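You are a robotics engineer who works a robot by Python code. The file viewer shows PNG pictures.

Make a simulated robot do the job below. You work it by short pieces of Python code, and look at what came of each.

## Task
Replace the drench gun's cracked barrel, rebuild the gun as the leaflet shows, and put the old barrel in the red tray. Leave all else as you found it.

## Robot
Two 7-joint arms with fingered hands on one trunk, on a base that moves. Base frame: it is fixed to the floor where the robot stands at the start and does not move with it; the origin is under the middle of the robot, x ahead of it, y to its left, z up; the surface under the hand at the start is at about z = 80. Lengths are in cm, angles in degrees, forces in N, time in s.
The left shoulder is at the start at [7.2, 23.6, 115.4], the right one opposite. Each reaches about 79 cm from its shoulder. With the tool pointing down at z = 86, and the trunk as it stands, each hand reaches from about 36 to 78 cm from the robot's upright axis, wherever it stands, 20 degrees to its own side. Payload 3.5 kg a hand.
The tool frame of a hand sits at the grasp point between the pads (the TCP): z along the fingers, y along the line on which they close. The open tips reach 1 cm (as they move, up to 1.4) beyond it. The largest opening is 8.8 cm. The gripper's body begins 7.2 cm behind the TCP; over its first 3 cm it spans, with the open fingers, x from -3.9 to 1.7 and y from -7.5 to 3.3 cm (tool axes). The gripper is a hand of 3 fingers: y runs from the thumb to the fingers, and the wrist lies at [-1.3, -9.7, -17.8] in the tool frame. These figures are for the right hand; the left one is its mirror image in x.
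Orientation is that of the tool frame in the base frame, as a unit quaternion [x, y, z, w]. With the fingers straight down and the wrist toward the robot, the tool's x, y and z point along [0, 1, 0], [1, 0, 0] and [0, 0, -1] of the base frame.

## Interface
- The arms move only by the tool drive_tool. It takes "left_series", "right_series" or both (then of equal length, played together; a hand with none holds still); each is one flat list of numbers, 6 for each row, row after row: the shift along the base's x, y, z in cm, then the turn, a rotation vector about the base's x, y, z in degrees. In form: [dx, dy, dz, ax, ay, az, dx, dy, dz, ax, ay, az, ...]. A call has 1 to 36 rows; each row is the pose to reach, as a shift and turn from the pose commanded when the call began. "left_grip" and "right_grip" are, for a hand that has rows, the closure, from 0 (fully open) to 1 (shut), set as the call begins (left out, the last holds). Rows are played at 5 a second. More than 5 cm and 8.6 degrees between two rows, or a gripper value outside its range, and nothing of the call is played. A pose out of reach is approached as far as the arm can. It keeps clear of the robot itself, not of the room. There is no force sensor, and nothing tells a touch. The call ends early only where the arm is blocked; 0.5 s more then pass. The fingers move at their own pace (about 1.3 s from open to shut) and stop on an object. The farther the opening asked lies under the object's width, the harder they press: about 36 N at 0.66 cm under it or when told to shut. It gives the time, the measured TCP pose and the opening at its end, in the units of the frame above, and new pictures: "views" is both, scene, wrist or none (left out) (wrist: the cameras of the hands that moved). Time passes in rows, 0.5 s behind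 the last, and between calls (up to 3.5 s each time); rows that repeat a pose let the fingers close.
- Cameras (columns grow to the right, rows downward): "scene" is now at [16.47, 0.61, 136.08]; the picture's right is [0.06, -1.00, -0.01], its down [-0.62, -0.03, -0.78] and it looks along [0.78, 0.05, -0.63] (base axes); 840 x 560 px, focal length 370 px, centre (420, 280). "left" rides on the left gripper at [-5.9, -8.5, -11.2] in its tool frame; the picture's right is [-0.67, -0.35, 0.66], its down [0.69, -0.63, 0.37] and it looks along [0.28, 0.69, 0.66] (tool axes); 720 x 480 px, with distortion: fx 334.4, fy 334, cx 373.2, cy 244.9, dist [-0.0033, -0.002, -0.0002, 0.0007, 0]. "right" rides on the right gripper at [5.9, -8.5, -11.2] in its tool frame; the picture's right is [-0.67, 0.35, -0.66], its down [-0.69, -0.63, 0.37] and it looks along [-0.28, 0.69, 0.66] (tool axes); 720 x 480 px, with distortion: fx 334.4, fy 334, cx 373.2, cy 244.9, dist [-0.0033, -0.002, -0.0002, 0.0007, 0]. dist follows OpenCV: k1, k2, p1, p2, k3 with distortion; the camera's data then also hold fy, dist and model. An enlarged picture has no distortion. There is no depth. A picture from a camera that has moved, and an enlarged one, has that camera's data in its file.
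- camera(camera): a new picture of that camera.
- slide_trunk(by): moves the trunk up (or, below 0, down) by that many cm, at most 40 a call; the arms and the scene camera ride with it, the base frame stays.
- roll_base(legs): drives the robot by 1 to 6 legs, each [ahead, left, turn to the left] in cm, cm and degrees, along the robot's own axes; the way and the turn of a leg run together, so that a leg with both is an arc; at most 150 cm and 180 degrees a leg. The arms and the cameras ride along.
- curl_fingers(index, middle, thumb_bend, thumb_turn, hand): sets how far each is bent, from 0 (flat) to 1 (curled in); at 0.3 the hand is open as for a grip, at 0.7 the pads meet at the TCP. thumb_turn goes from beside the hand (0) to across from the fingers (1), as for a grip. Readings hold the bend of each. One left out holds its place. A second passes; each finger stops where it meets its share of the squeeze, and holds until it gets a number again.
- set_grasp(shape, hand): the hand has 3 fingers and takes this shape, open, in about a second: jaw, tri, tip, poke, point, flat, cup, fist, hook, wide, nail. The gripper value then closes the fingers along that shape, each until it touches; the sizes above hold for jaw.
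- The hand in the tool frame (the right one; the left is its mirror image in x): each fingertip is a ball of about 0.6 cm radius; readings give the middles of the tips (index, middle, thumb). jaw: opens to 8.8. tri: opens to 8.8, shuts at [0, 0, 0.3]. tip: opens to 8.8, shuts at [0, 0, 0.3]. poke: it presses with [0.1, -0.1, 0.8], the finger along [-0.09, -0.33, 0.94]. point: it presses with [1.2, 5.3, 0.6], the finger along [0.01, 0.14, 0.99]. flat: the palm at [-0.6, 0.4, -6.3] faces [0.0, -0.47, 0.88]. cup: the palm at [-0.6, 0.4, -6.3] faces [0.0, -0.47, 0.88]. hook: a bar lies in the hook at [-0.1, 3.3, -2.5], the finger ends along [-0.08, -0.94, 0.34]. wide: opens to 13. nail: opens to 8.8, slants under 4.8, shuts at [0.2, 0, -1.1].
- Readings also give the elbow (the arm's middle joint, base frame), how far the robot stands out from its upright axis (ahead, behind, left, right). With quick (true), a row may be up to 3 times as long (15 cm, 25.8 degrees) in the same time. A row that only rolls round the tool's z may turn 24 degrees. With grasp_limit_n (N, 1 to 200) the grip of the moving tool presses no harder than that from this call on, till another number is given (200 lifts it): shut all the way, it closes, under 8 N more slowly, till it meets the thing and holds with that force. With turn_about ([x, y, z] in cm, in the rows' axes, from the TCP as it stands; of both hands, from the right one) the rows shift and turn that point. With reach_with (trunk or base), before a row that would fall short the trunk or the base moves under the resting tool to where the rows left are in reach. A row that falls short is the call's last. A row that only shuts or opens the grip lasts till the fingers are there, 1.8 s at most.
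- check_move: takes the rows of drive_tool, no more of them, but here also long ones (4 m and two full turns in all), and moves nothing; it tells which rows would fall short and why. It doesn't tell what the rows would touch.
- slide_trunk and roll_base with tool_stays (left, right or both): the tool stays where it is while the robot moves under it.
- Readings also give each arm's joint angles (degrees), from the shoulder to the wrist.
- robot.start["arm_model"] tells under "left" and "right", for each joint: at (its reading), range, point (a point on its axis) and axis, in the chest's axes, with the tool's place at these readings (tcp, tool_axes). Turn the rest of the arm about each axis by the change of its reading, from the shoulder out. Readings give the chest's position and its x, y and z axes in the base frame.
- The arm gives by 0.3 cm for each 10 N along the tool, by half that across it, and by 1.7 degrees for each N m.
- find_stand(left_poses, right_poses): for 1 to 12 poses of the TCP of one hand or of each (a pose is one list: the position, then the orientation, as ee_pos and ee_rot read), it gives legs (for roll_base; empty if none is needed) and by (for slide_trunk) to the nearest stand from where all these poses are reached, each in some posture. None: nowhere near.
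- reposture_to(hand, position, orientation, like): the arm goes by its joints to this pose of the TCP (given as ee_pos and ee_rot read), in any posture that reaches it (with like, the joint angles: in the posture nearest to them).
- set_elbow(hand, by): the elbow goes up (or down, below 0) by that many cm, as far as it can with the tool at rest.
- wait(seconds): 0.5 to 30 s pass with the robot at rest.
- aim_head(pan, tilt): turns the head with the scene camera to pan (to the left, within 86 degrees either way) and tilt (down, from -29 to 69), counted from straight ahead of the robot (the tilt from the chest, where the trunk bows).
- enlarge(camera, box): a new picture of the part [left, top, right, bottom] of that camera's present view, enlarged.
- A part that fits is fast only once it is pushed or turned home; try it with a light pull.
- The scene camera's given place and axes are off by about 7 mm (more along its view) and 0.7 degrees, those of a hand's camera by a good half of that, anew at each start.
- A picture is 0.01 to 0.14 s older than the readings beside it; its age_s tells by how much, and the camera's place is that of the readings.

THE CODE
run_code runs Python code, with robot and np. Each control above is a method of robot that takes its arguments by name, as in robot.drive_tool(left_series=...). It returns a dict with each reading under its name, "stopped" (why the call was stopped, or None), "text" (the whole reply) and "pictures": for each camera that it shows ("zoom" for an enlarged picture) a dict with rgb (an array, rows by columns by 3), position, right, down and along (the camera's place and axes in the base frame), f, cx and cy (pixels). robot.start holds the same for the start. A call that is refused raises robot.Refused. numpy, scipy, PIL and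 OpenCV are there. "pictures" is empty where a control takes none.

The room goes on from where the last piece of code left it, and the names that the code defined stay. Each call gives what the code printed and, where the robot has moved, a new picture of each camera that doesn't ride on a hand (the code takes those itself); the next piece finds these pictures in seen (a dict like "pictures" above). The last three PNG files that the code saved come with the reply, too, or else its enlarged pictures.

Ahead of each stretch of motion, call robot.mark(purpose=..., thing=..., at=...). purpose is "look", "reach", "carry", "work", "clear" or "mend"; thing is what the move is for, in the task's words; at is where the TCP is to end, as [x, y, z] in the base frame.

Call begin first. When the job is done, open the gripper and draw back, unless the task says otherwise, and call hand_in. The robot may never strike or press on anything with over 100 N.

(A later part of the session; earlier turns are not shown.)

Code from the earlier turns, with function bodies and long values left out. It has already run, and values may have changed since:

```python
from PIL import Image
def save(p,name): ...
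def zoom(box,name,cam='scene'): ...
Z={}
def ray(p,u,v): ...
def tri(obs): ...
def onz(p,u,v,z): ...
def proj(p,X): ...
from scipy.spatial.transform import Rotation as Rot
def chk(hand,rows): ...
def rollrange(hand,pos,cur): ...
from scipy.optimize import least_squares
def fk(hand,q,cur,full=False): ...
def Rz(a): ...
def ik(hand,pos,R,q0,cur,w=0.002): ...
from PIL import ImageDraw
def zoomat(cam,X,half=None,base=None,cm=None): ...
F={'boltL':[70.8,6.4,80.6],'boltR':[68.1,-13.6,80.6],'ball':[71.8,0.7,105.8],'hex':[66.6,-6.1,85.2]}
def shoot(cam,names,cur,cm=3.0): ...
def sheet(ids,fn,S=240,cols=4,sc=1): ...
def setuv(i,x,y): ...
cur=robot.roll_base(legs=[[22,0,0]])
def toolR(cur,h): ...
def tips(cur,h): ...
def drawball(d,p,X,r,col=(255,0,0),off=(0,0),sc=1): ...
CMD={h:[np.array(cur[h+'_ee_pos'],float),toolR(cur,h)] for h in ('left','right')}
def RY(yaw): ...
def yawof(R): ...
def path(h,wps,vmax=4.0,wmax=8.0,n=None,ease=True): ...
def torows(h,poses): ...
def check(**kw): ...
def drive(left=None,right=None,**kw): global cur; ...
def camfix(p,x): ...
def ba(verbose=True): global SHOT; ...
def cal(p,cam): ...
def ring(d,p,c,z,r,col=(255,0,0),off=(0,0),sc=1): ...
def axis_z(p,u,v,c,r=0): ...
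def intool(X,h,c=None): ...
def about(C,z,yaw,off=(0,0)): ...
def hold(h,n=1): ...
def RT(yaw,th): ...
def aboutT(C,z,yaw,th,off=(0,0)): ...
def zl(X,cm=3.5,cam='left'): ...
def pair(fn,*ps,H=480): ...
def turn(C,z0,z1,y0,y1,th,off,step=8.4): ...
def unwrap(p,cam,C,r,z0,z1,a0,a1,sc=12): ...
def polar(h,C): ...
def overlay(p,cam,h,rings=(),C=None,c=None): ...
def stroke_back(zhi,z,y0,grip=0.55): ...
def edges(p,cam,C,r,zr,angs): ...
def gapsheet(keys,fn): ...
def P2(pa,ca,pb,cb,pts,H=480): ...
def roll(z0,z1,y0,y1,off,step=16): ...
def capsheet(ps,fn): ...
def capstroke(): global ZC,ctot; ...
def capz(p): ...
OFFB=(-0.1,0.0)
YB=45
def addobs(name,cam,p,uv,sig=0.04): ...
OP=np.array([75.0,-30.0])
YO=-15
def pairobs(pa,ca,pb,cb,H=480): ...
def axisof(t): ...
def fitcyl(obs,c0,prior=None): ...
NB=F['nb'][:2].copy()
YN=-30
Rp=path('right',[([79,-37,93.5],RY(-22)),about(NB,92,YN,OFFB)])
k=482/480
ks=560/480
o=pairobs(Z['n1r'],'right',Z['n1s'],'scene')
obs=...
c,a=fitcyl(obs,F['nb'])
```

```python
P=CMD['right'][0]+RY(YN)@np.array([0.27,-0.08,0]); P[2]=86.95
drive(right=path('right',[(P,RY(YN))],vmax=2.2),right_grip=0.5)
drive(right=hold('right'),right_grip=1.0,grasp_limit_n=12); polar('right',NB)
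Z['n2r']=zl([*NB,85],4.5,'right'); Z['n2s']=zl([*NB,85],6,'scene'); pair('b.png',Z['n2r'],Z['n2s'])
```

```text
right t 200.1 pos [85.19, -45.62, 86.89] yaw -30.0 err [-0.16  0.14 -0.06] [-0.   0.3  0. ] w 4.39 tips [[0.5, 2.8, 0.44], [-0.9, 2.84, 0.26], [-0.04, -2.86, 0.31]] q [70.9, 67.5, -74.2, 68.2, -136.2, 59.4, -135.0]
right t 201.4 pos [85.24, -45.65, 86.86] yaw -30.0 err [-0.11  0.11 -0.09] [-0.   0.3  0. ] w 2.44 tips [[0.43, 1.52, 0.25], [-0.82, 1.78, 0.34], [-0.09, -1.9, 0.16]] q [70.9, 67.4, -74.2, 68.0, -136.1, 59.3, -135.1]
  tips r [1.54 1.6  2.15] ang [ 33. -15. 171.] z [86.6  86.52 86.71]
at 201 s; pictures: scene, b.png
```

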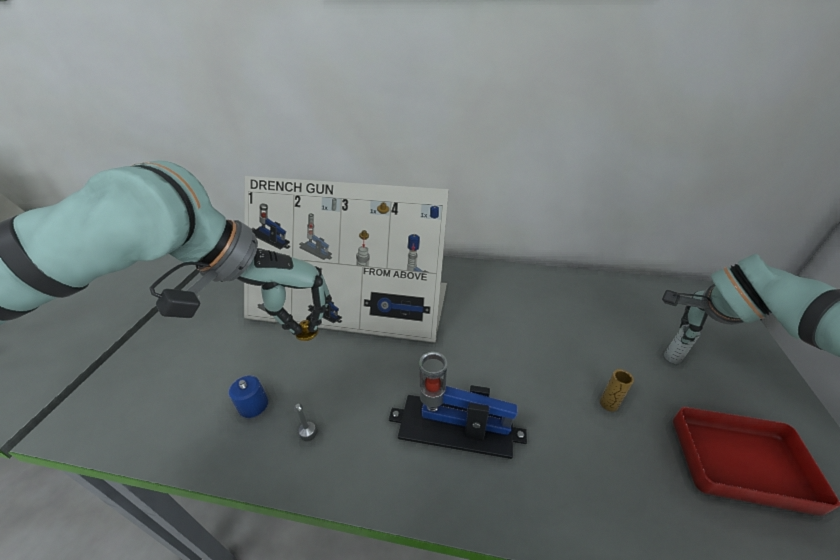

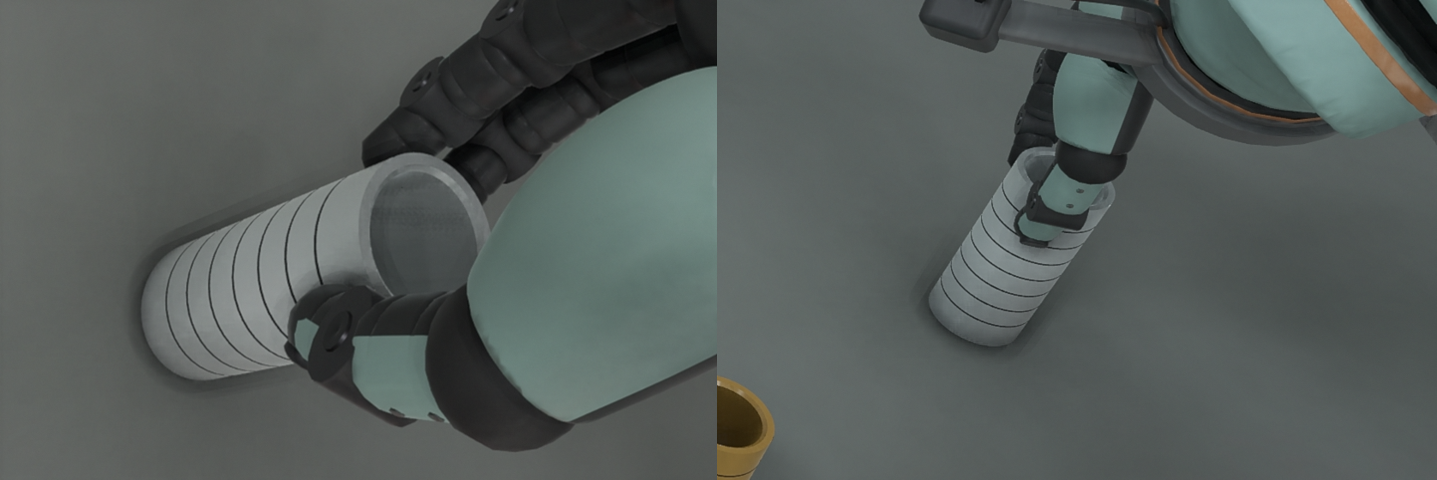

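```python
G=np.array([70.03,0.09])
robot.mark(purpose='carry',thing="new barrel",at=[*G,97])
P=CMD['right'][0].copy()
Pg,Rg=about(G,103.6,YB,(-0.42,-0.15)); Pg=Pg+[0.15,0,0]
Rp=path('right',[(P+[-0.3,0.3,4],RY(YN)),([80,-35,100],RY(-15)),([73,-12,106],RY(22)),(Pg+[0.2,-1,1.8],RY(YB-2)),(Pg,Rg)],vmax=4)
check(right=Rp); print(len(Rp))
drive(right=Rp)
Z['i0r']=zl([*G,99],5,'right'); Z['i0l']=zl([*G,99],6.5,'left'); Z['i0s']=zl([*G,98],6,'scene'); pair('a.png',Z['i0r'],Z['i0l']); save(Z['i0s'],'b.png')
```

```text
['every row is in reach']
16
right t 205.7 pos [69.83, 0.52, 103.58] yaw 44.8 err [-0.16  0.03 -0.02] [-0.3  0.1 -0.2] w 2.2 tips [[0.43, 1.52, 0.25], [-0.97, 1.68, 0.29], [0.04, -1.86, 0.34]] q [96.2, 47.8, -69.4, 108.6, -126.5, 74.7, -159.4]
at 206 s; pictures: scene, a.png, b.png
```

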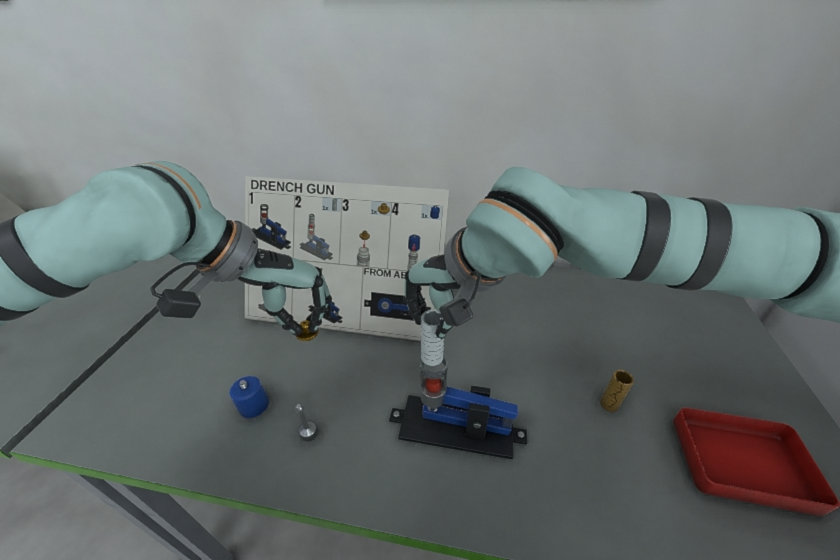

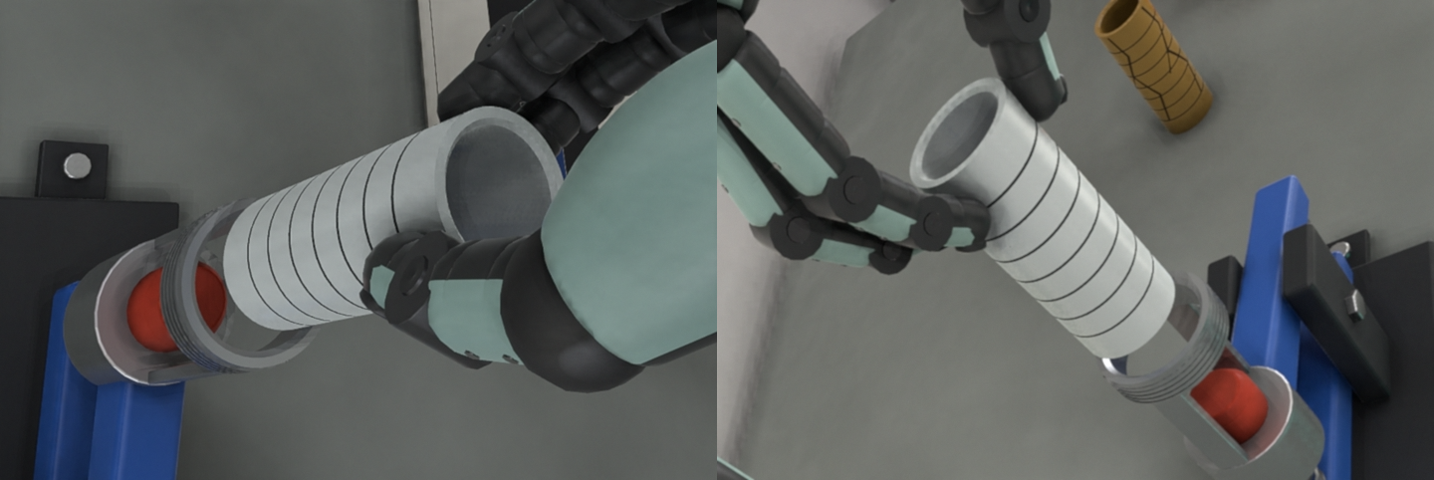

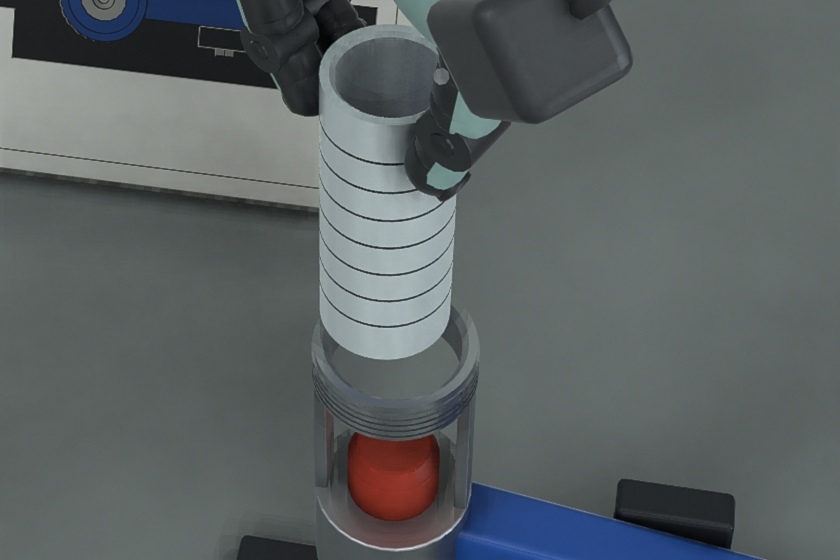

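```python
o=pairobs(Z['i0r'],'right',Z['i0l'],'left'); S=cal(Z['i0s'],'scene')
obs=[(0,1.5,o(488,106)),(0,1.5,o(434,190)),(0,1.5,o(563,185)),(-7.3,1.5,o(224,255)),(-7.3,1.5,o(275,329)),(None,1.5,o(340,165)),(None,1.5,o(330,321)),
(0,1.5,o(985,78)),(0,1.5,o(910,170)),(-7.3,1.5,o(1112,358)),(-7.3,1.5,o(1175,292)),(None,1.5,o(1100,195)),(None,1.5,o(1030,293)),
(0,1.5,(S,390,25)),(0,1.5,(S,385,125)),(-7.3,1.5,(S,387,359)),(None,1.5,(S,319,120)),(None,1.5,(S,319,290)),(None,1.5,(S,455,220)),(None,1.5,(S,452,295))]
c,a=fitcyl(obs,np.array([70,0,104])); print('bottom',(c-7.3*a).round(2), intool(c,'right'))
def ring3(d,p,c,a,r,col):
    u=np.cross(a,[1,0,0.]);u/=np.linalg.norm(u);v=np.cross(a,u)
    d.line([tuple(proj(p,c+r*(u*np.cos(t)+v*np.sin(t)))) for t in np.linspace(0,2*np.pi,60)],fill=col)
def ov(p,cam,items):
    z=cal(p,cam); im=Image.fromarray(z['rgb']); d=ImageDraw.Draw(im)
    for c,a,r,col in items: ring3(d,z,np.array(c,float),np.array(a,float),r,col)
    return dict(rgb=np.array(im))
UP=[0,0,1.]
items=[(c,a,1.5,(255,0,0)),(c-7.3*a,a,1.5,(255,0,0)),([*G,95.35],UP,1.95,(0,255,0)),([*G,89.85],UP,1.95,(0,255,0))]
pair('a.png',ov(Z['i0r'],'right',items),ov(Z['i0l'],'left',items)); save(ov(Z['i0s'],'scene',items),'b.png')
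```

```text
centre [ 70.24   0.28 103.76] tilt x,y [ 1.9 -0.6] res [-0.    0.05  0.04 -0.01  0.06 -0.04  0.06  0.06 -0.03  0.13  0.1   0.02
 -0.01  0.09 -0.03 -0.06  0.04  0.03 -0.02  0.01]
bottom [69.99  0.35 96.47] [-0.46  0.11 -0.18]
at 206 s; pictures: a.png, b.png
```

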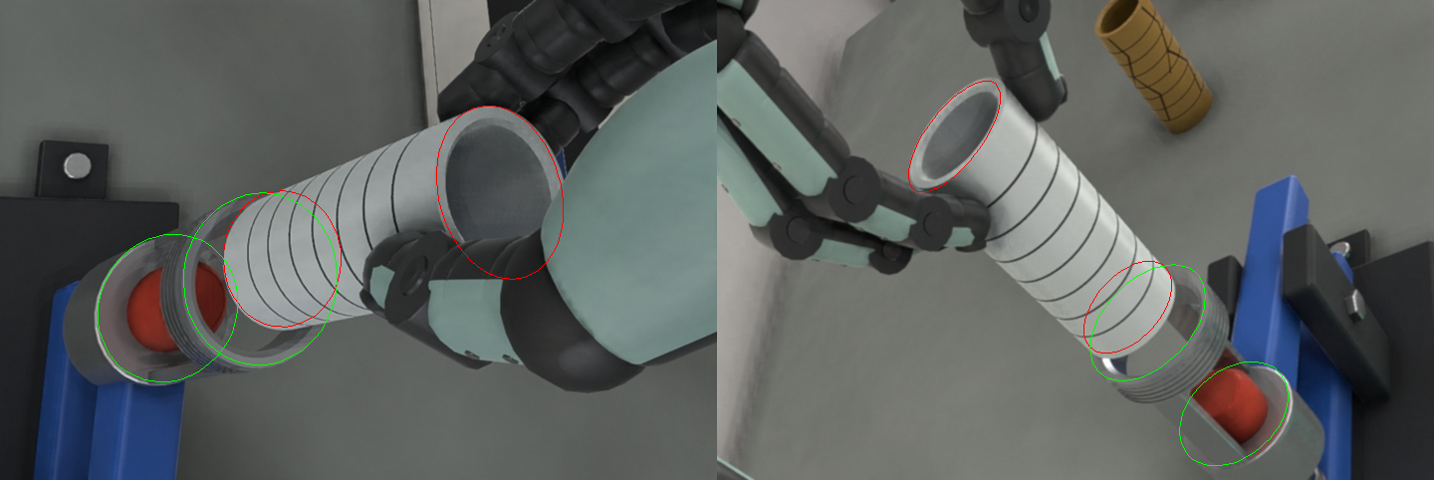

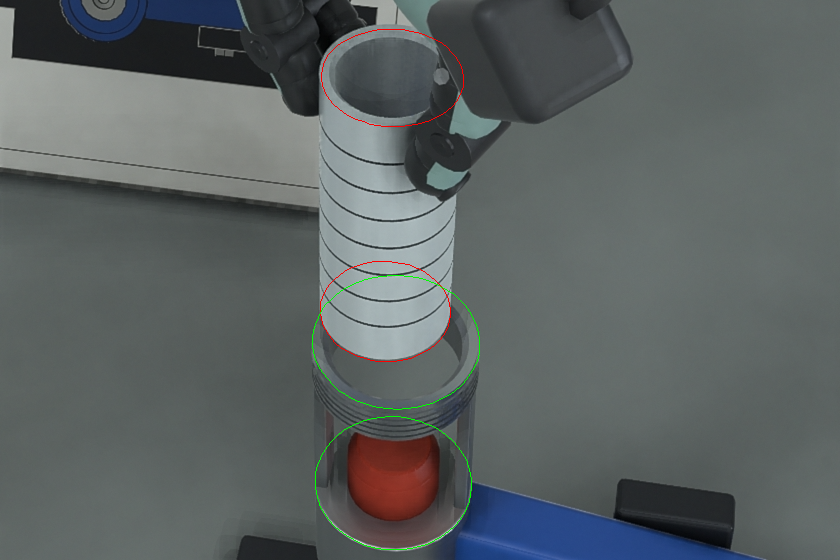

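```python
def align(h,foot,a,target):
    """commanded pose that puts the held part's foot at target with its axis upright"""
    v=np.cross(a,[0,0,1.]); Q=Rot.from_rotvec(v/np.linalg.norm(v)*np.arccos(a[2])).as_matrix()
    tcp=np.array(cur[h+'_ee_pos']); new=np.array(target)+Q@(tcp-foot)
    return CMD[h][0]+(new-tcp),Q@CMD[h][1]
foot=c-7.3*a
Pa,Ra=align('right',foot,a,[70.0,0.06,96.0]); print(Pa)
drive(right=[(Pa,Ra),(Pa+[0.02,-0.01,-0.5],Ra),(Pa+[0.04,-0.03,-1.1],Ra),(Pa+[0.07,-0.05,-2.0],Ra),(Pa+[0.1,-0.06,-3.0],Ra)])
Z['i1r']=zl([*G,96],5,'right'); Z['i1l']=zl([*G,96],6.5,'left'); Z['i1s']=zl([*G,96],6,'scene'); pair('a.png',Z['i1r'],Z['i1l']); save(Z['i1s'],'b.png')
```

```text
[ 69.76043301   0.27546519 103.12042747]
right t 207.2 pos [69.76, 0.3, 100.14] yaw 45.0 err [-0.1   0.08  0.02] [-0.2  0.1 -0. ] w 2.2 tips [[0.43, 1.52, 0.25], [-0.97, 1.68, 0.29], [0.04, -1.86, 0.34]] q [93.1, 47.6, -72.0, 111.3, -132.9, 72.1, -155.4]
at 207 s; pictures: scene, a.png, b.png
```

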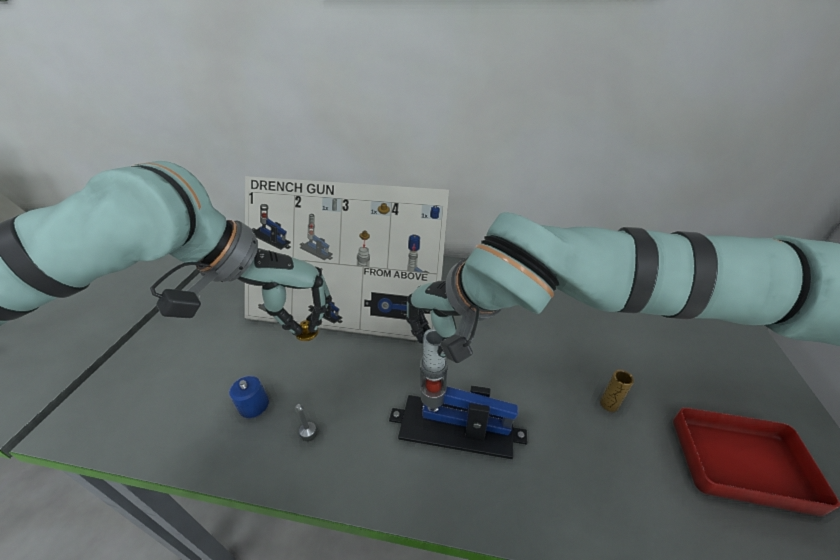

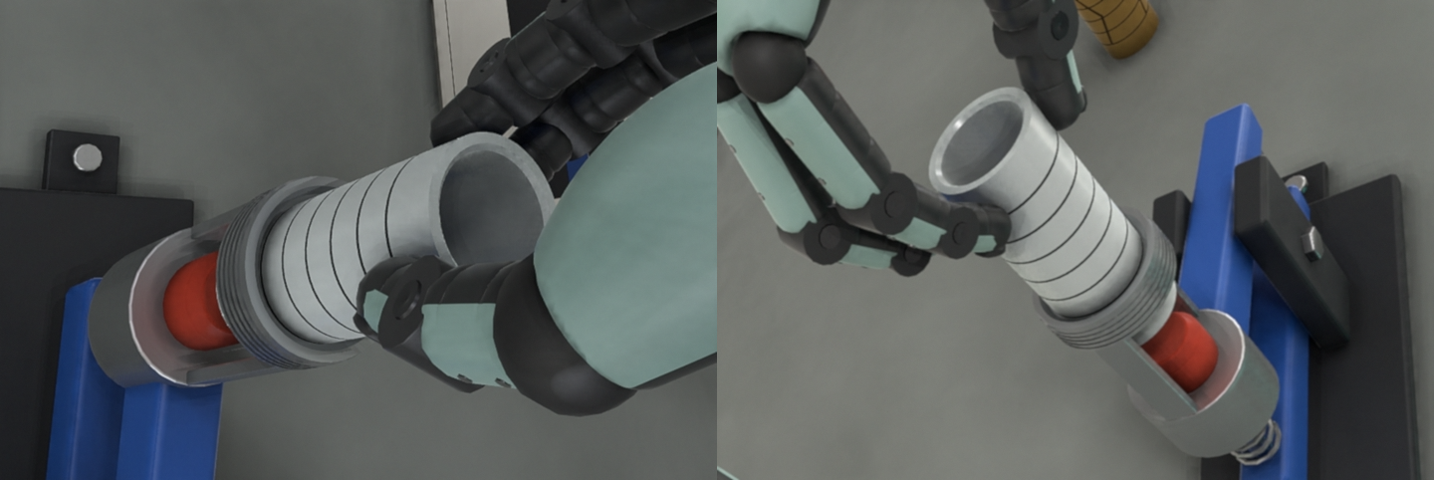

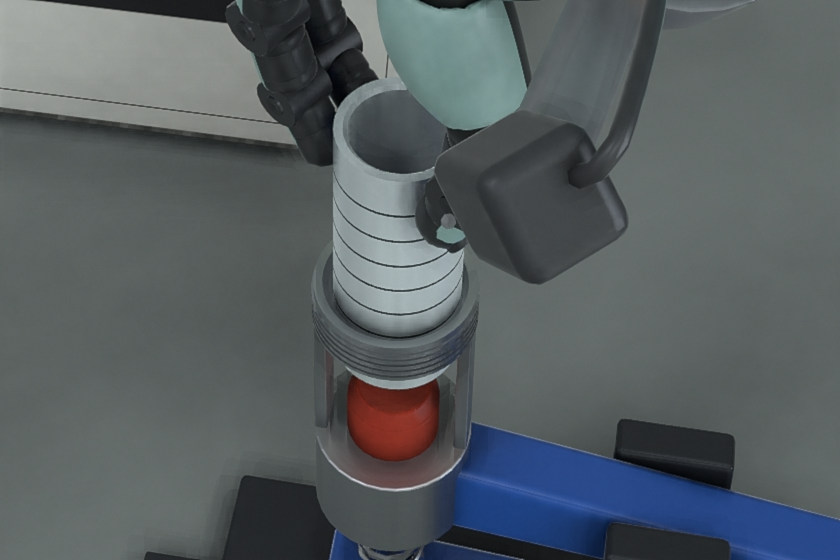

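```python
P=CMD['right'][0].copy()
drive(right=[(P+[0.02,0.04,-0.7],Ra),(P+[0.04,0.05,-1.4],Ra),(P+[0.05,0.05,-2.1],Ra),(P+[0.06,0.05,-2.8],Ra),(P+[0.06,0.05,-3.3],Ra)])
Z['i2r']=zl([*G,96],4,'right'); Z['i2l']=zl([*G,95],6,'left'); Z['i2s']=zl([*G,95],6,'scene'); pair('a.png',Z['i2r'],Z['i2l']); pair('b.png',Z['b1s'],Z['i2s'])
```

```text
right t 208.7 pos [69.72, 0.19, 96.93] yaw 44.8 err [-0.2  -0.08  0.11] [-0.3  0.2 -0.2] w 2.2 tips [[0.43, 1.52, 0.25], [-0.97, 1.68, 0.29], [0.04, -1.86, 0.34]] q [89.9, 46.6, -74.1, 111.3, -136.9, 69.6, -153.2]
at 209 s; pictures: scene, a.png, b.png
```

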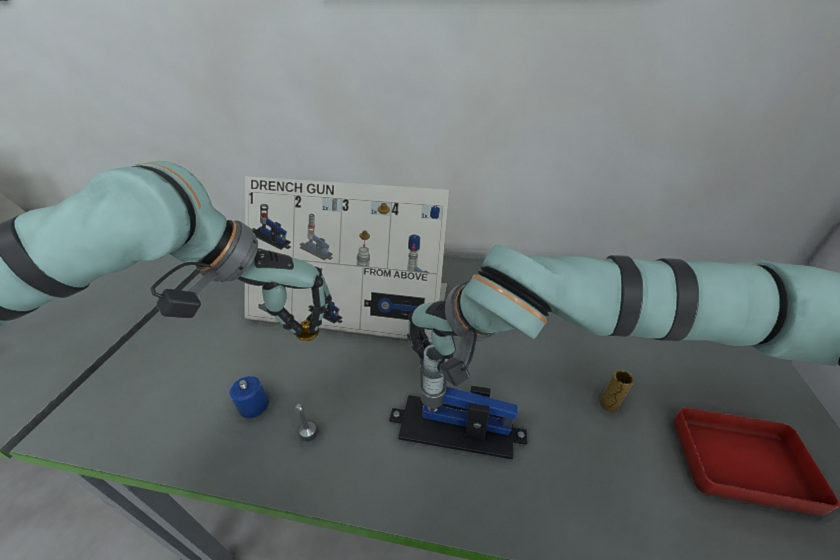

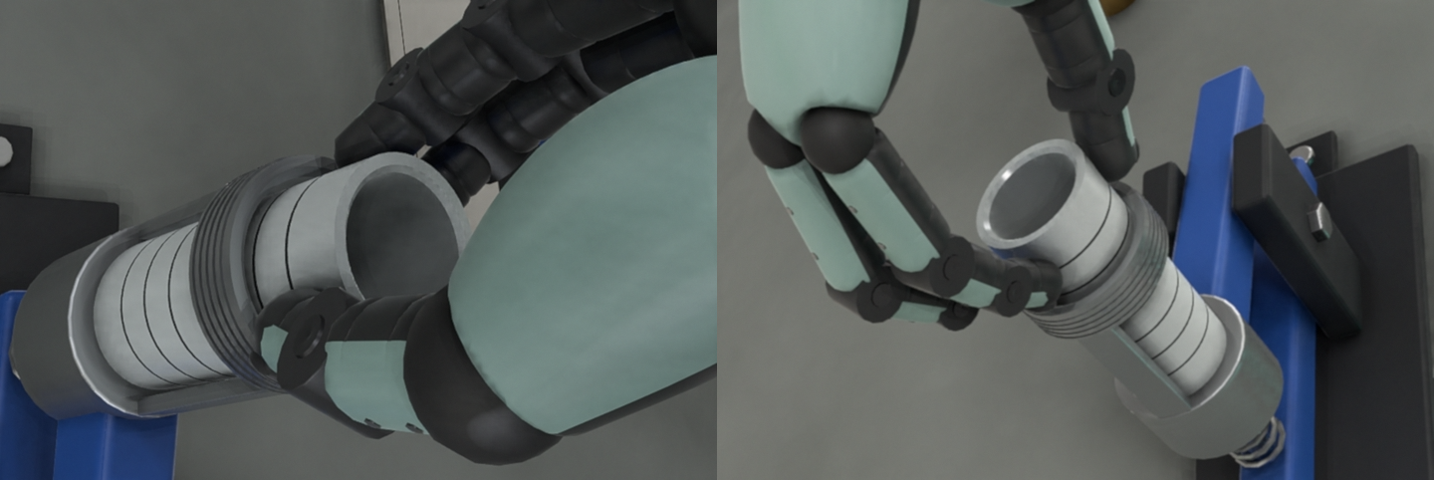

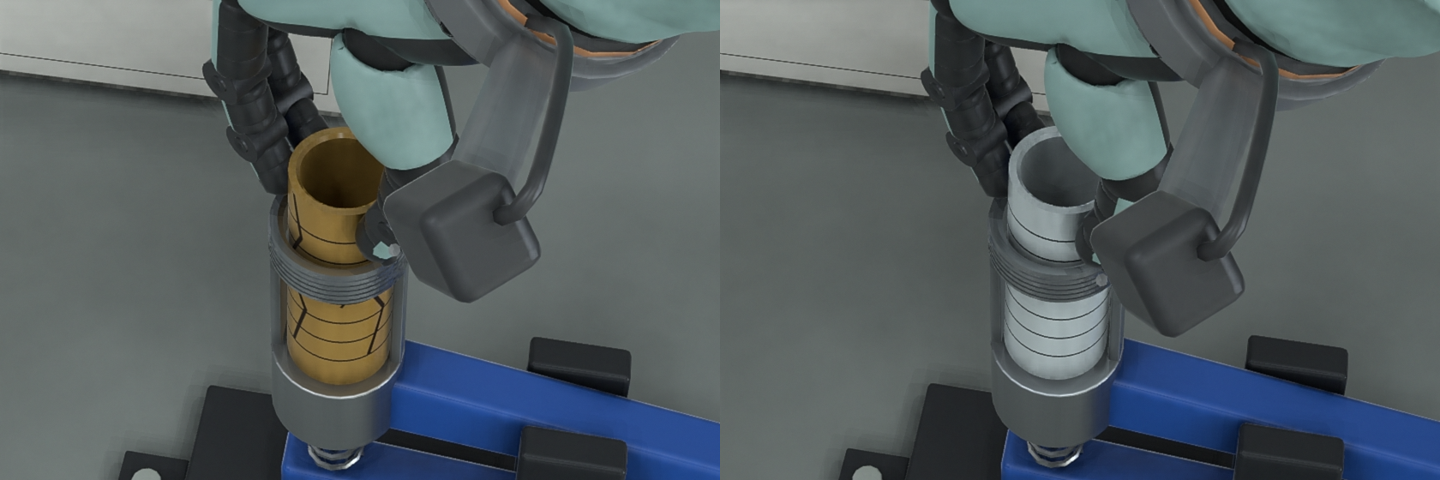

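```python
robot.mark(purpose='work',thing="new barrel",at=[*G,96.7])
P=CMD['right'][0].copy()
drive(right=[(P+[0,0,-0.25],Ra)])
Z['i3s']=zl([*G,95],6,'scene'); pair('b.png',Z['b1s'],Z['i3s'])
Pl=np.array(cur['left_ee_pos'])
Z['v4l']=zl(Pl+[0,0,-1],2.5); Z['v4s']=zl(Pl+[0,0,-1],2.5,'scene'); pair('a.png',Z['v4l'],Z['v4s'])
Z['v4r']=zl(Pl+[0,0,-1],3,'right'); print(Z['v4r'] is None)
if Z['v4r'] is not None: save(Z['v4r'],'c.png')
```

```text
right t 209.3 pos [69.76, 0.24, 96.88] yaw 44.8 err [-0.16 -0.03  0.31] [-0.2  0.1 -0.2] w 2.27 tips [[0.43, 1.52, 0.25], [-0.89, 1.77, 0.24], [-0.02, -1.85, 0.2]] q [89.8, 46.3, -74.2, 111.1, -137.1, 69.5, -153.1]
True
at 209 s; pictures: scene, b.png, a.png
```

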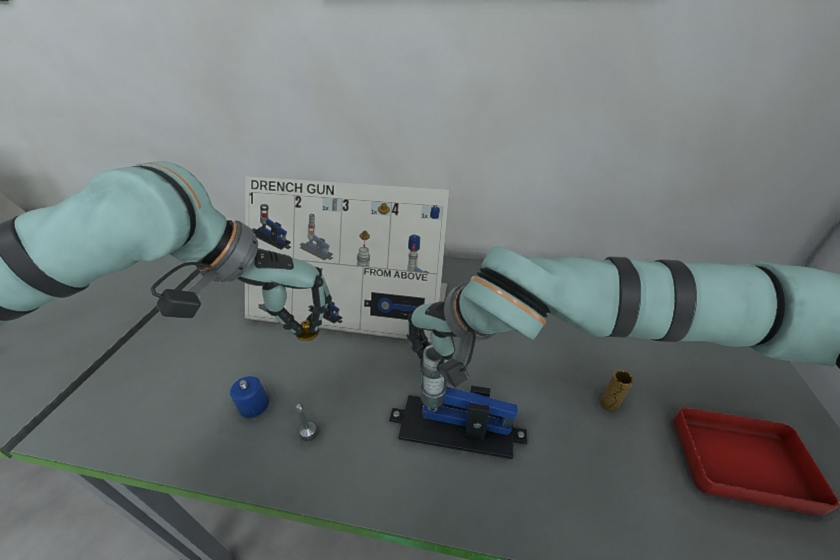

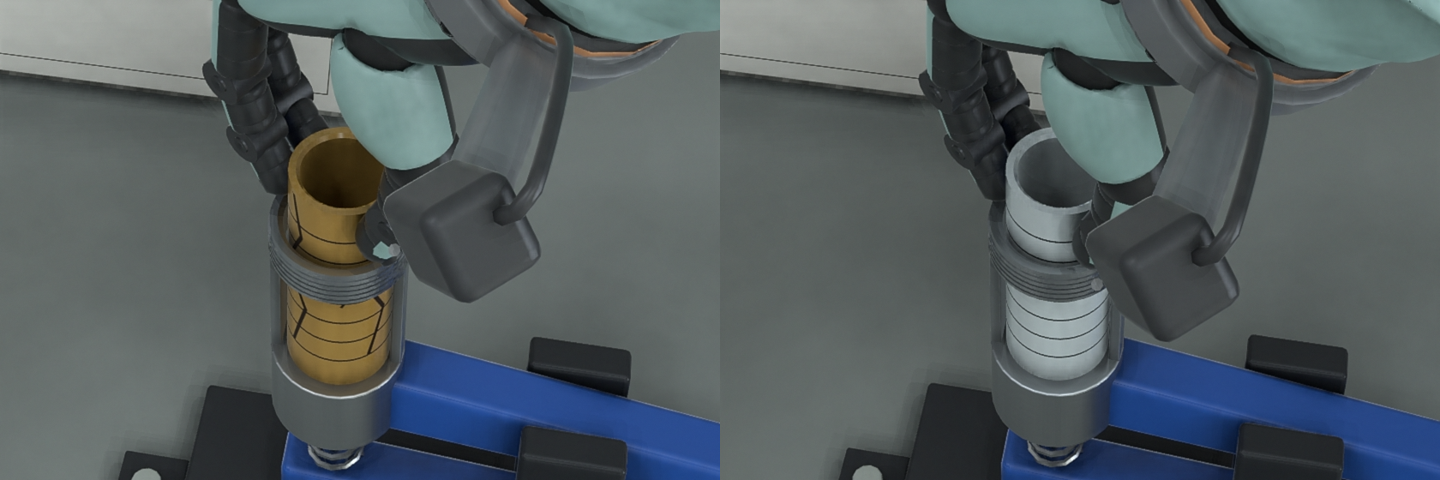

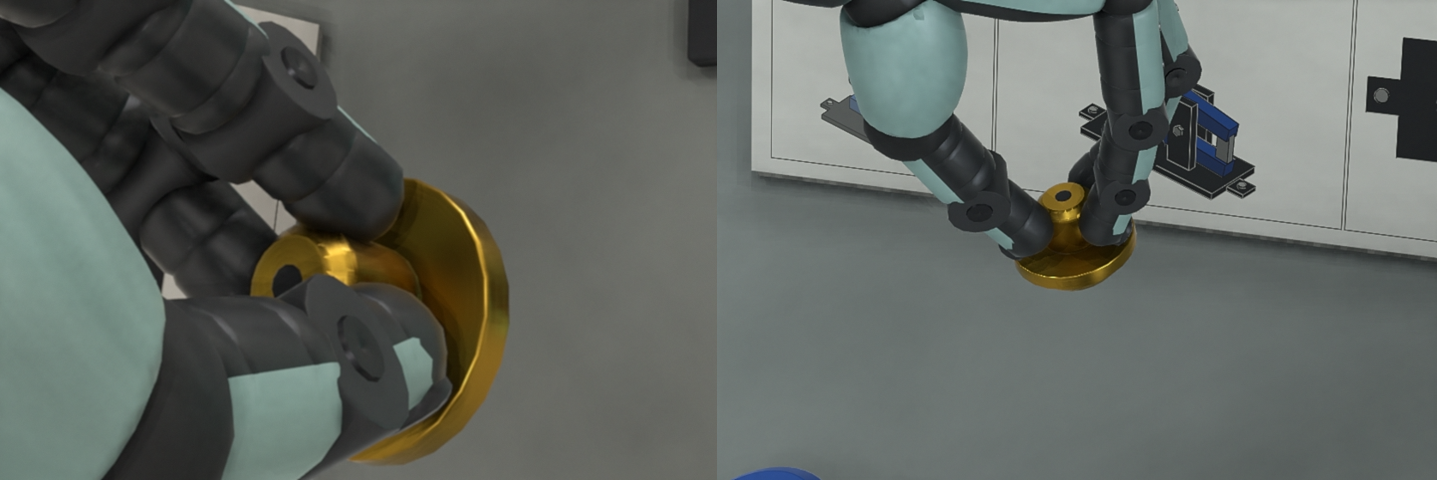

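```python
o=pairobs(Z['v4l'],'left',Z['v4s'],'scene')
obs=[(0,0,o(287,281)),(0,0,o(1063,196)),(-1.3,1.5,o(412,180)),(-1.3,1.5,o(490,300)),(-1.3,1.5,o(448,400)),(-1.7,1.5,o(509,310)),(-1.7,1.5,o(400,463)),(-1.7,1.5,o(487,235)),
(-1.3,1.5,o(1060,279)),(-1.3,1.5,o(1017,262)),(-1.3,1.5,o(1115,260)),(-1.7,1.5,o(1065,290)),(-1.7,1.5,o(1125,266))]
c,a=fitcyl(obs,Pl); Rl=toolR(cur,'left'); VC=intool(c,'left'); VA=a@Rl; print(VC,VA.round(3),'flange centre',intool(c-1.7*a,'left'))
items=[(c,a,.45,(255,0,0)),(c-1.3*a,a,1.5,(255,0,0)),(c-1.7*a,a,1.5,(0,255,0))]
pair('a.png',ov(Z['v4l'],'left',items),ov(Z['v4s'],'scene',items))
```

```text
centre [ 69.08  16.43 103.49] tilt x,y [ 2.1 -1.7] res [ 0.04  0.    0.04 -0.05  0.   -0.05 -0.02  0.1   0.01  0.06  0.02  0.
 -0.04 -0.08 -0.02 -0.05  0.02]
[ 0.52 -0.    0.26] [ 0.012  0.036 -0.999] flange centre [ 0.5  -0.06  1.96]
at 209 s; pictures: a.png
```

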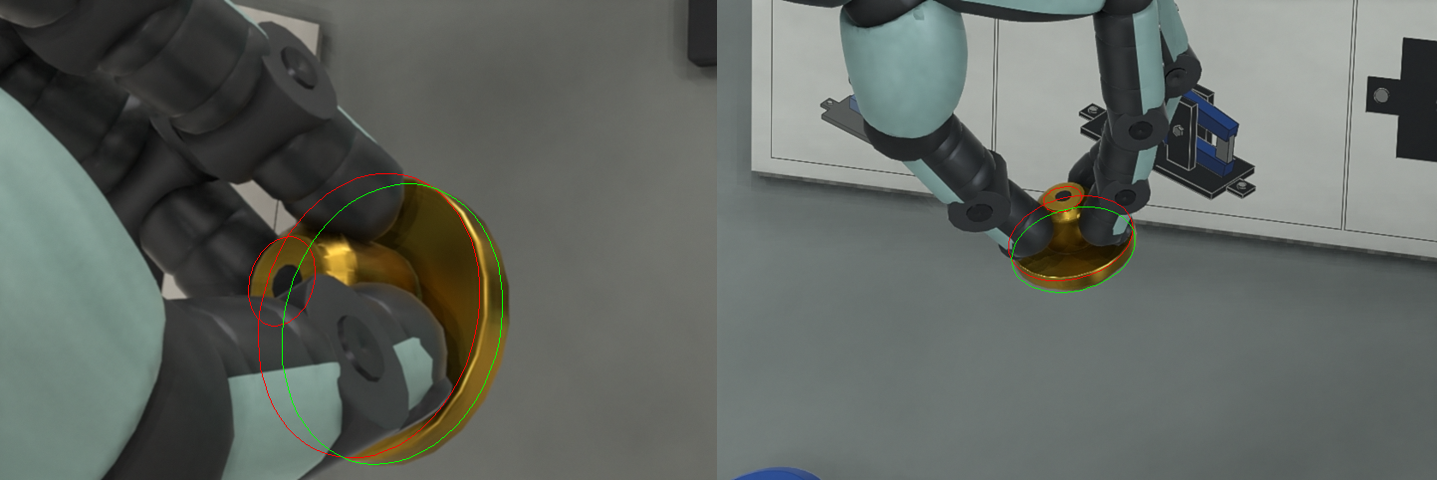

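```python
robot.mark(purpose='clear',thing="new barrel",at=[62,-20,109])
P=CMD['right'][0].copy()
Rp=[(P+[0,0,0.25],Ra)]*3+path('right',[(P+[0,0,4.0],RY(YB)),([67,-8,105],RY(35)),([62,-20,109],RY(18))],n=10)
Lp=hold('left',6)+path('left',[([69.5,5,103.5],RY(-67)),about(G,100.8,-70,(0.3,-0.1))],n=7)
print(robot.check_move(left_series=torows('left',Lp),right_series=torows('right',Rp))['text'])
drive(right=Rp[:6],right_grip=0.45)
robot.mark(purpose='carry',thing="drench gun's valve",at=[*G,99.2])
drive(right=Rp[6:],left=Lp[6:])
Z['w0l']=zl([*G,98],3); Z['w0s']=zl([*G,98],3,'scene'); Z['w0r']=zl([*G,98],3,'right'); pair('a.png',Z['w0l'],Z['w0r']); save(Z['w0s'],'b.png')
```

```text
every row is in reach
left fingertips at the last pose, as now bent (base frame): [[69.4, -1.0, 100.4], [70.9, -0.5, 100.4], [69.2, 0.8, 100.6]]
right fingertips at the last pose, as now bent (base frame): [[63.0, -19.0, 108.8], [63.8, -20.2, 108.8], [60.0, -20.5, 108.9]]
right t 211.0 pos [69.13, -1.44, 102.62] yaw 41.5 err [-0.17  0.11  0.04] [-0.2 -0.1  0.2] w 4.79 tips [[0.46, 3.09, 0.31], [-0.92, 2.96, 0.29], [-0.07, -3.15, 0.3]] q [94.6, 51.3, -69.8, 113.4, -129.7, 75.3, -154.6]
left t 213.4 pos [69.45, -0.14, 100.68] yaw -69.8 err [-0.33 -0.03 -0.12] [0.1 0.  0.2] w 0.52 tips [[-0.58, 0.63, 0.34], [0.9, 0.88, 0.36], [-0.07, -1.13, 0.15]] q [80.7, 44.5, -54.7, 103.5, 105.3, -78.5, 26.2]
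right t 213.4 pos [61.81, -20.18, 109.24] yaw 18.1 err [-0.19 -0.18  0.24] [ 0.1 -0.1  0.1] w 4.79 tips [[0.46, 3.09, 0.31], [-0.92, 2.96, 0.29], [-0.07, -3.15, 0.3]] q [93.3, 91.7, -59.7, 137.9, -118.5, 82.3, -147.5]
at 213 s; pictures: scene, a.png, b.png
```

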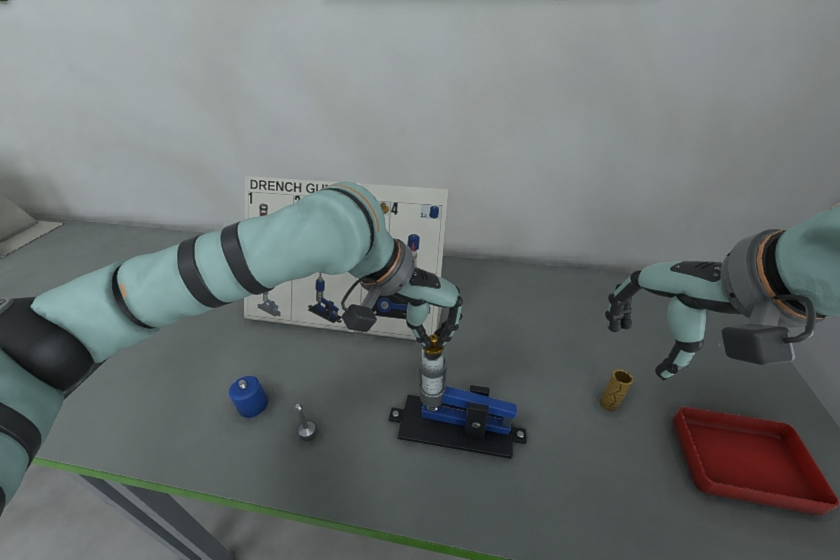

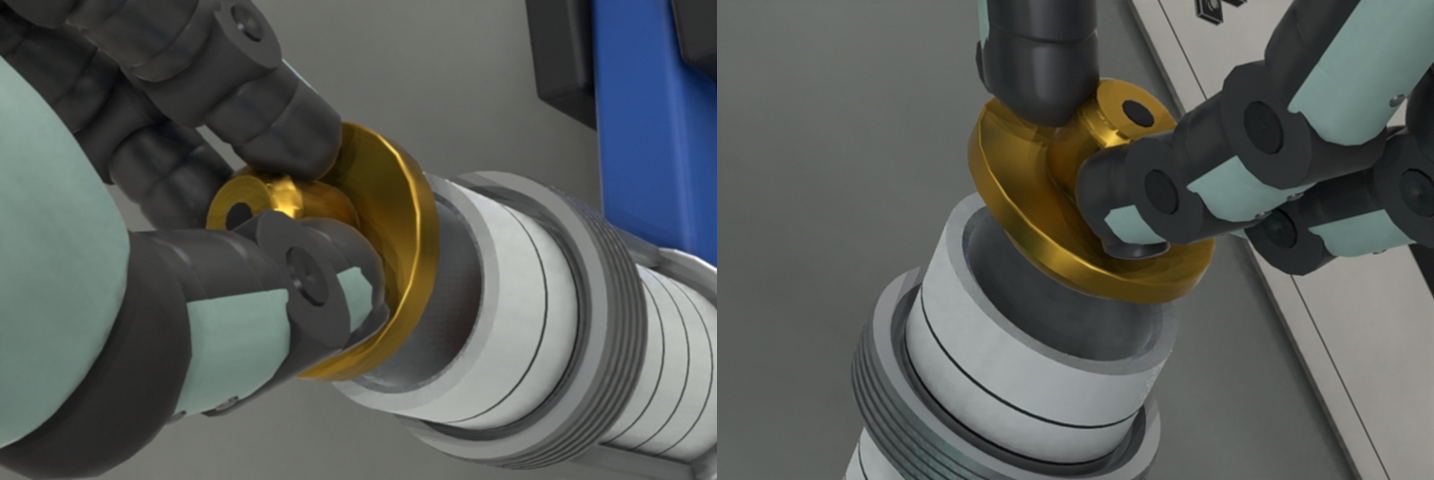

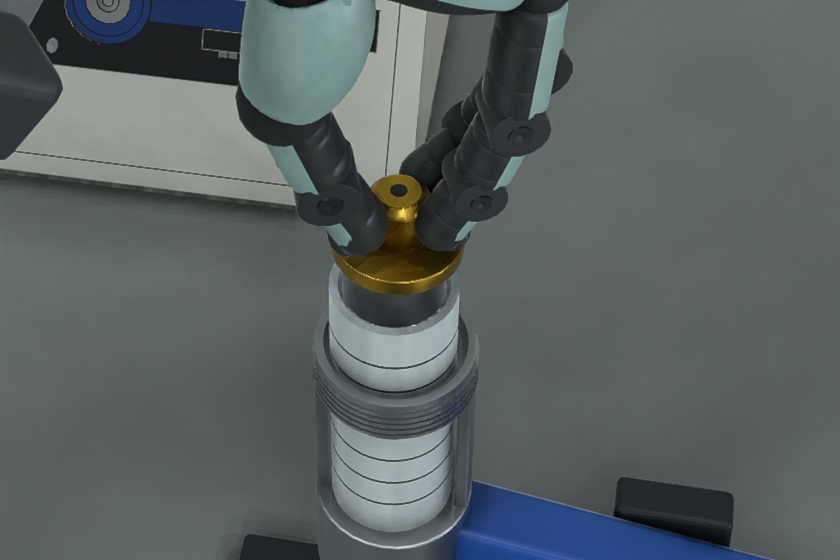

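```python
def cylres(c,a,h,rad,p,u,v):
    o,d=ray(p,u,v)
    if h is None:
        n=np.cross(a,d); n/=np.linalg.norm(n); return [abs((o-c)@n)-rad]
    if rad==0:
        w=c+a*h-o; return list(w-(w@d)*d)
    cc=c+a*h; t=(cc-o)@a/(d@a); e=o+t*d-cc; ee=e/np.linalg.norm(e)
    w=cc+ee*rad-o; w=w-(w@d)*d; n=np.cross(np.cross(a,ee),d); return [w@n/np.linalg.norm(n)]
def fit2(obsA,cA,obsB,cB):
    """held part A (free tilt) and upright part B, with a free small shift per camera"""
    cams=list({id(o[2][0]) for o in obsA+obsB})
    def f(x):
        r=[]
        for obs,c,a in ((obsA,x[:3],axisof(x[3:5])),(obsB,x[5:8],np.array([0,0,1.]))):
            for h,rad,(p,u,v) in obs:
                i=cams.index(id(p)); q=dict(p); q['position']=p['position']+x[8+3*i:11+3*i]
                r+=cylres(c,a,h,rad,q,u,v)
        return np.r_[r,x[8:]*0.15,x[3:5]*0.0005]
    s=least_squares(f,np.r_[cA,0,0,cB,np.zeros(3*len(cams))]); x=s.x
    print('A',x[:3].round(2),'tilt',x[3:5].round(1),'B',x[5:8].round(2),'cam shifts',x[8:].round(2),'\n res',s.fun[:-2-3*len(cams)].round(2))
    return x[:3],axisof(x[3:5]),x[5:8]
o=pairobs(Z['w0l'],'left',Z['w0r'],'right'); S=cal(Z['w0s'],'scene'); s=lambda u,v:(S,u,v)
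B=[(0,1.5,q) for q in (o(500,275),o(420,416),o(465,193),o(946,240),o(1080,372),o(1176,320),o(975,195),s(394,335),s(329,283),s(459,285))]
A=[(0,0,q) for q in (o(239,215),o(1138,113),s(399,191))]+[(-1.3,1.5,q) for q in (o(420,240),o(360,126),o(385,330),o(978,140),o(1090,273),o(1213,250),s(398,282),s(334,250),s(464,250))]+[(-1.7,1.5,q) for q in (o(438,240),o(320,380),o(968,160),o(1100,294),o(1160,303),s(398,294))]
c,a,b=fit2(A,np.array([70,0,100.5]),B,np.array([70,0,97.3])); print('flange bottom',(c-1.7*a).round(2),'plug',(c-2.3*a).round(2))
```

```text
A [ 69.87   0.07 100.69] tilt [ 0.4 -1.6] B [70.11  0.2  97.28] cam shifts [ 0.03 -0.1   0.02  0.02  0.02 -0.   -0.05  0.08 -0.02] 
 res [ 0.01  0.01  0.   -0.02 -0.01 -0.03  0.01 -0.03  0.01  0.   -0.03 -0.01
 -0.01  0.07 -0.02 -0.02  0.05  0.04 -0.02 -0.04 -0.01 -0.02 -0.01 -0.02
 -0.    0.05  0.03 -0.01 -0.    0.01  0.01 -0.01 -0.02  0.01]
flange bottom [69.86  0.12 98.99] plug [69.85  0.13 98.39]
at 213 s; pictures: none, as the robot has not moved
```

```python
Pa,Ra=align('left',c-1.7*a,a,[b[0]-0.02,b[1]-0.03,b[2]])
drive(left=[(Pa+[0,0,1.4],Ra),(Pa+[0,0,0.9],Ra),(Pa+[0,0,0.4],Ra),(Pa+[0,0,-0.05],Ra)])
Z['w1l']=zl([*G,98],3); Z['w1s']=zl([*G,98],3,'scene'); Z['w1r']=zl([*G,98],3,'right'); pair('a.png',Z['w1l'],Z['w1r']); save(Z['w1s'],'b.png')
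```

```text
left t 214.5 pos [69.84, -0.11, 99.12] yaw -69.7 err [-0.17 -0.1   0.08] [0.2 0.4 0.3] w 0.52 tips [[-0.58, 0.63, 0.34], [0.9, 0.88, 0.36], [-0.07, -1.13, 0.15]] q [77.5, 44.4, -54.1, 103.5, 102.8, -75.8, 23.8]
at 215 s; pictures: scene, a.png, b.png
```

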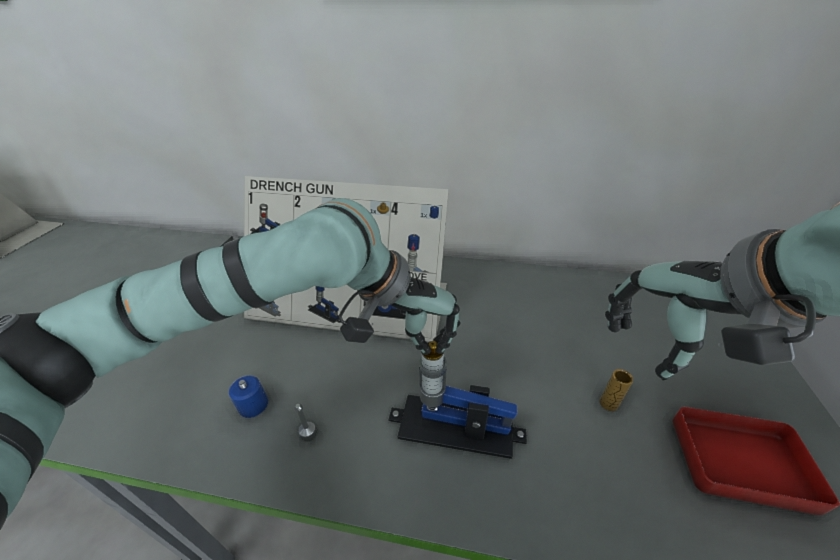

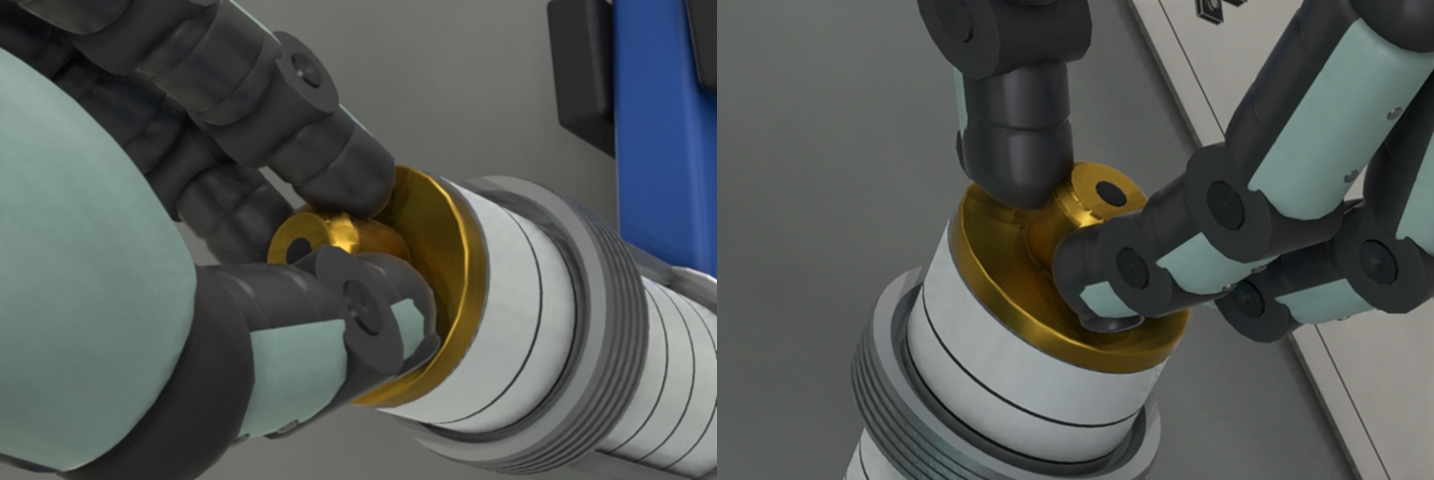

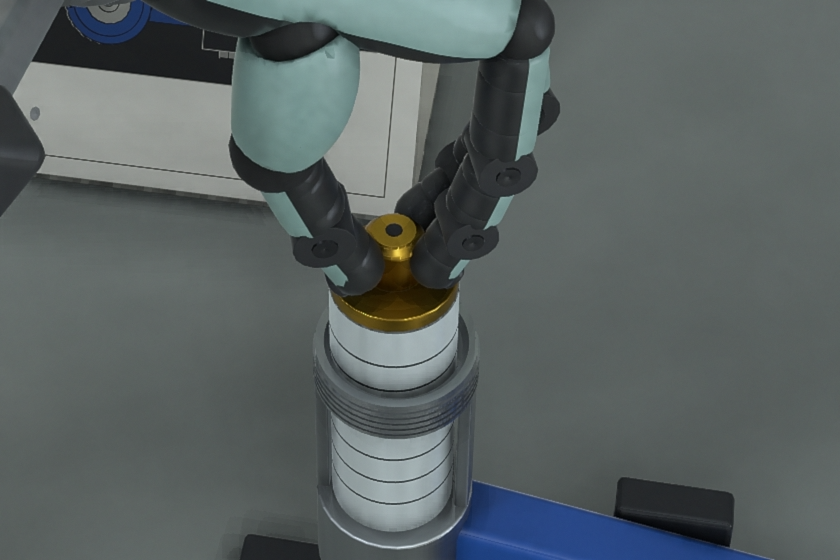

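```python
robot.mark(purpose='work',thing="drench gun's valve",at=[*G,98.9])
P=CMD['left'][0].copy()
drive(left=[(P+[0,0,-0.15],Ra)])
robot.mark(purpose='clear',thing="drench gun's valve",at=[*G,103])
drive(left=[(P+[0,0,0.05],Ra)]*2+[(P+[0,0,0.3],Ra),(P+[0,0,1.5],Ra),(P+[0,0,3.2],RY(-70))],left_grip=0.55)
robot.mark(purpose='reach',thing="drench gun's cap",at=[72.1,31.2,83.3])
CC=F['ct'][:2].copy(); OFFC=(0.1,0.0)
L=path('left',[([70.5,8,103],RY(-69)),([71.7,25,96.5],RY(-66)),about(CC,89,-65,OFFC),about(CC,83.3,-65,OFFC)])
drive(left=L,left_grip=0.15)
Z['c4l']=zl([*CC,84],5); Z['c4s']=zl([*CC,84],5,'scene'); pair('a.png',Z['c4l'],Z['c4s'])
Z['w2s']=zl([*G,96.5],4,'scene'); Z['w2r']=zl([*G,96.5],4,'right'); pair('b.png',Z['v0s'],Z['w2s']); save(Z['w2r'],'c.png')
```

```text
left t 215.0 pos [69.82, 0.07, 99.06] yaw -69.8 err [-0.19  0.08  0.17] [0.  0.4 0.2] w 0.56 tips [[-0.58, 0.63, 0.34], [0.95, 0.79, 0.33], [-0.07, -1.13, 0.15]] q [77.3, 44.3, -54.1, 103.5, 102.6, -75.7, 23.7]
left t 216.4 pos [69.97, -0.12, 102.28] yaw -69.7 err [-0.04 -0.11  0.04] [-0.   0.2  0.3] w 3.76 tips [[-0.44, 2.64, 0.39], [0.92, 2.57, 0.39], [0.04, -2.51, 0.38]] q [82.4, 44.9, -54.2, 102.4, 107.7, -79.4, 25.9]
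left t 220.0 pos [71.63, 31.22, 83.53] yaw -65.3 err [-0.39 -0.01  0.23] [ 0.4  0.2 -0.3] w 7.69 tips [[-0.47, 4.29, 0.44], [0.99, 4.32, 0.4], [-0.05, -4.44, 0.38]] q [38.8, 68.0, -36.0, 89.5, 119.5, -68.8, -32.0]
at 220 s; pictures: scene, a.png, b.png, c.png
```

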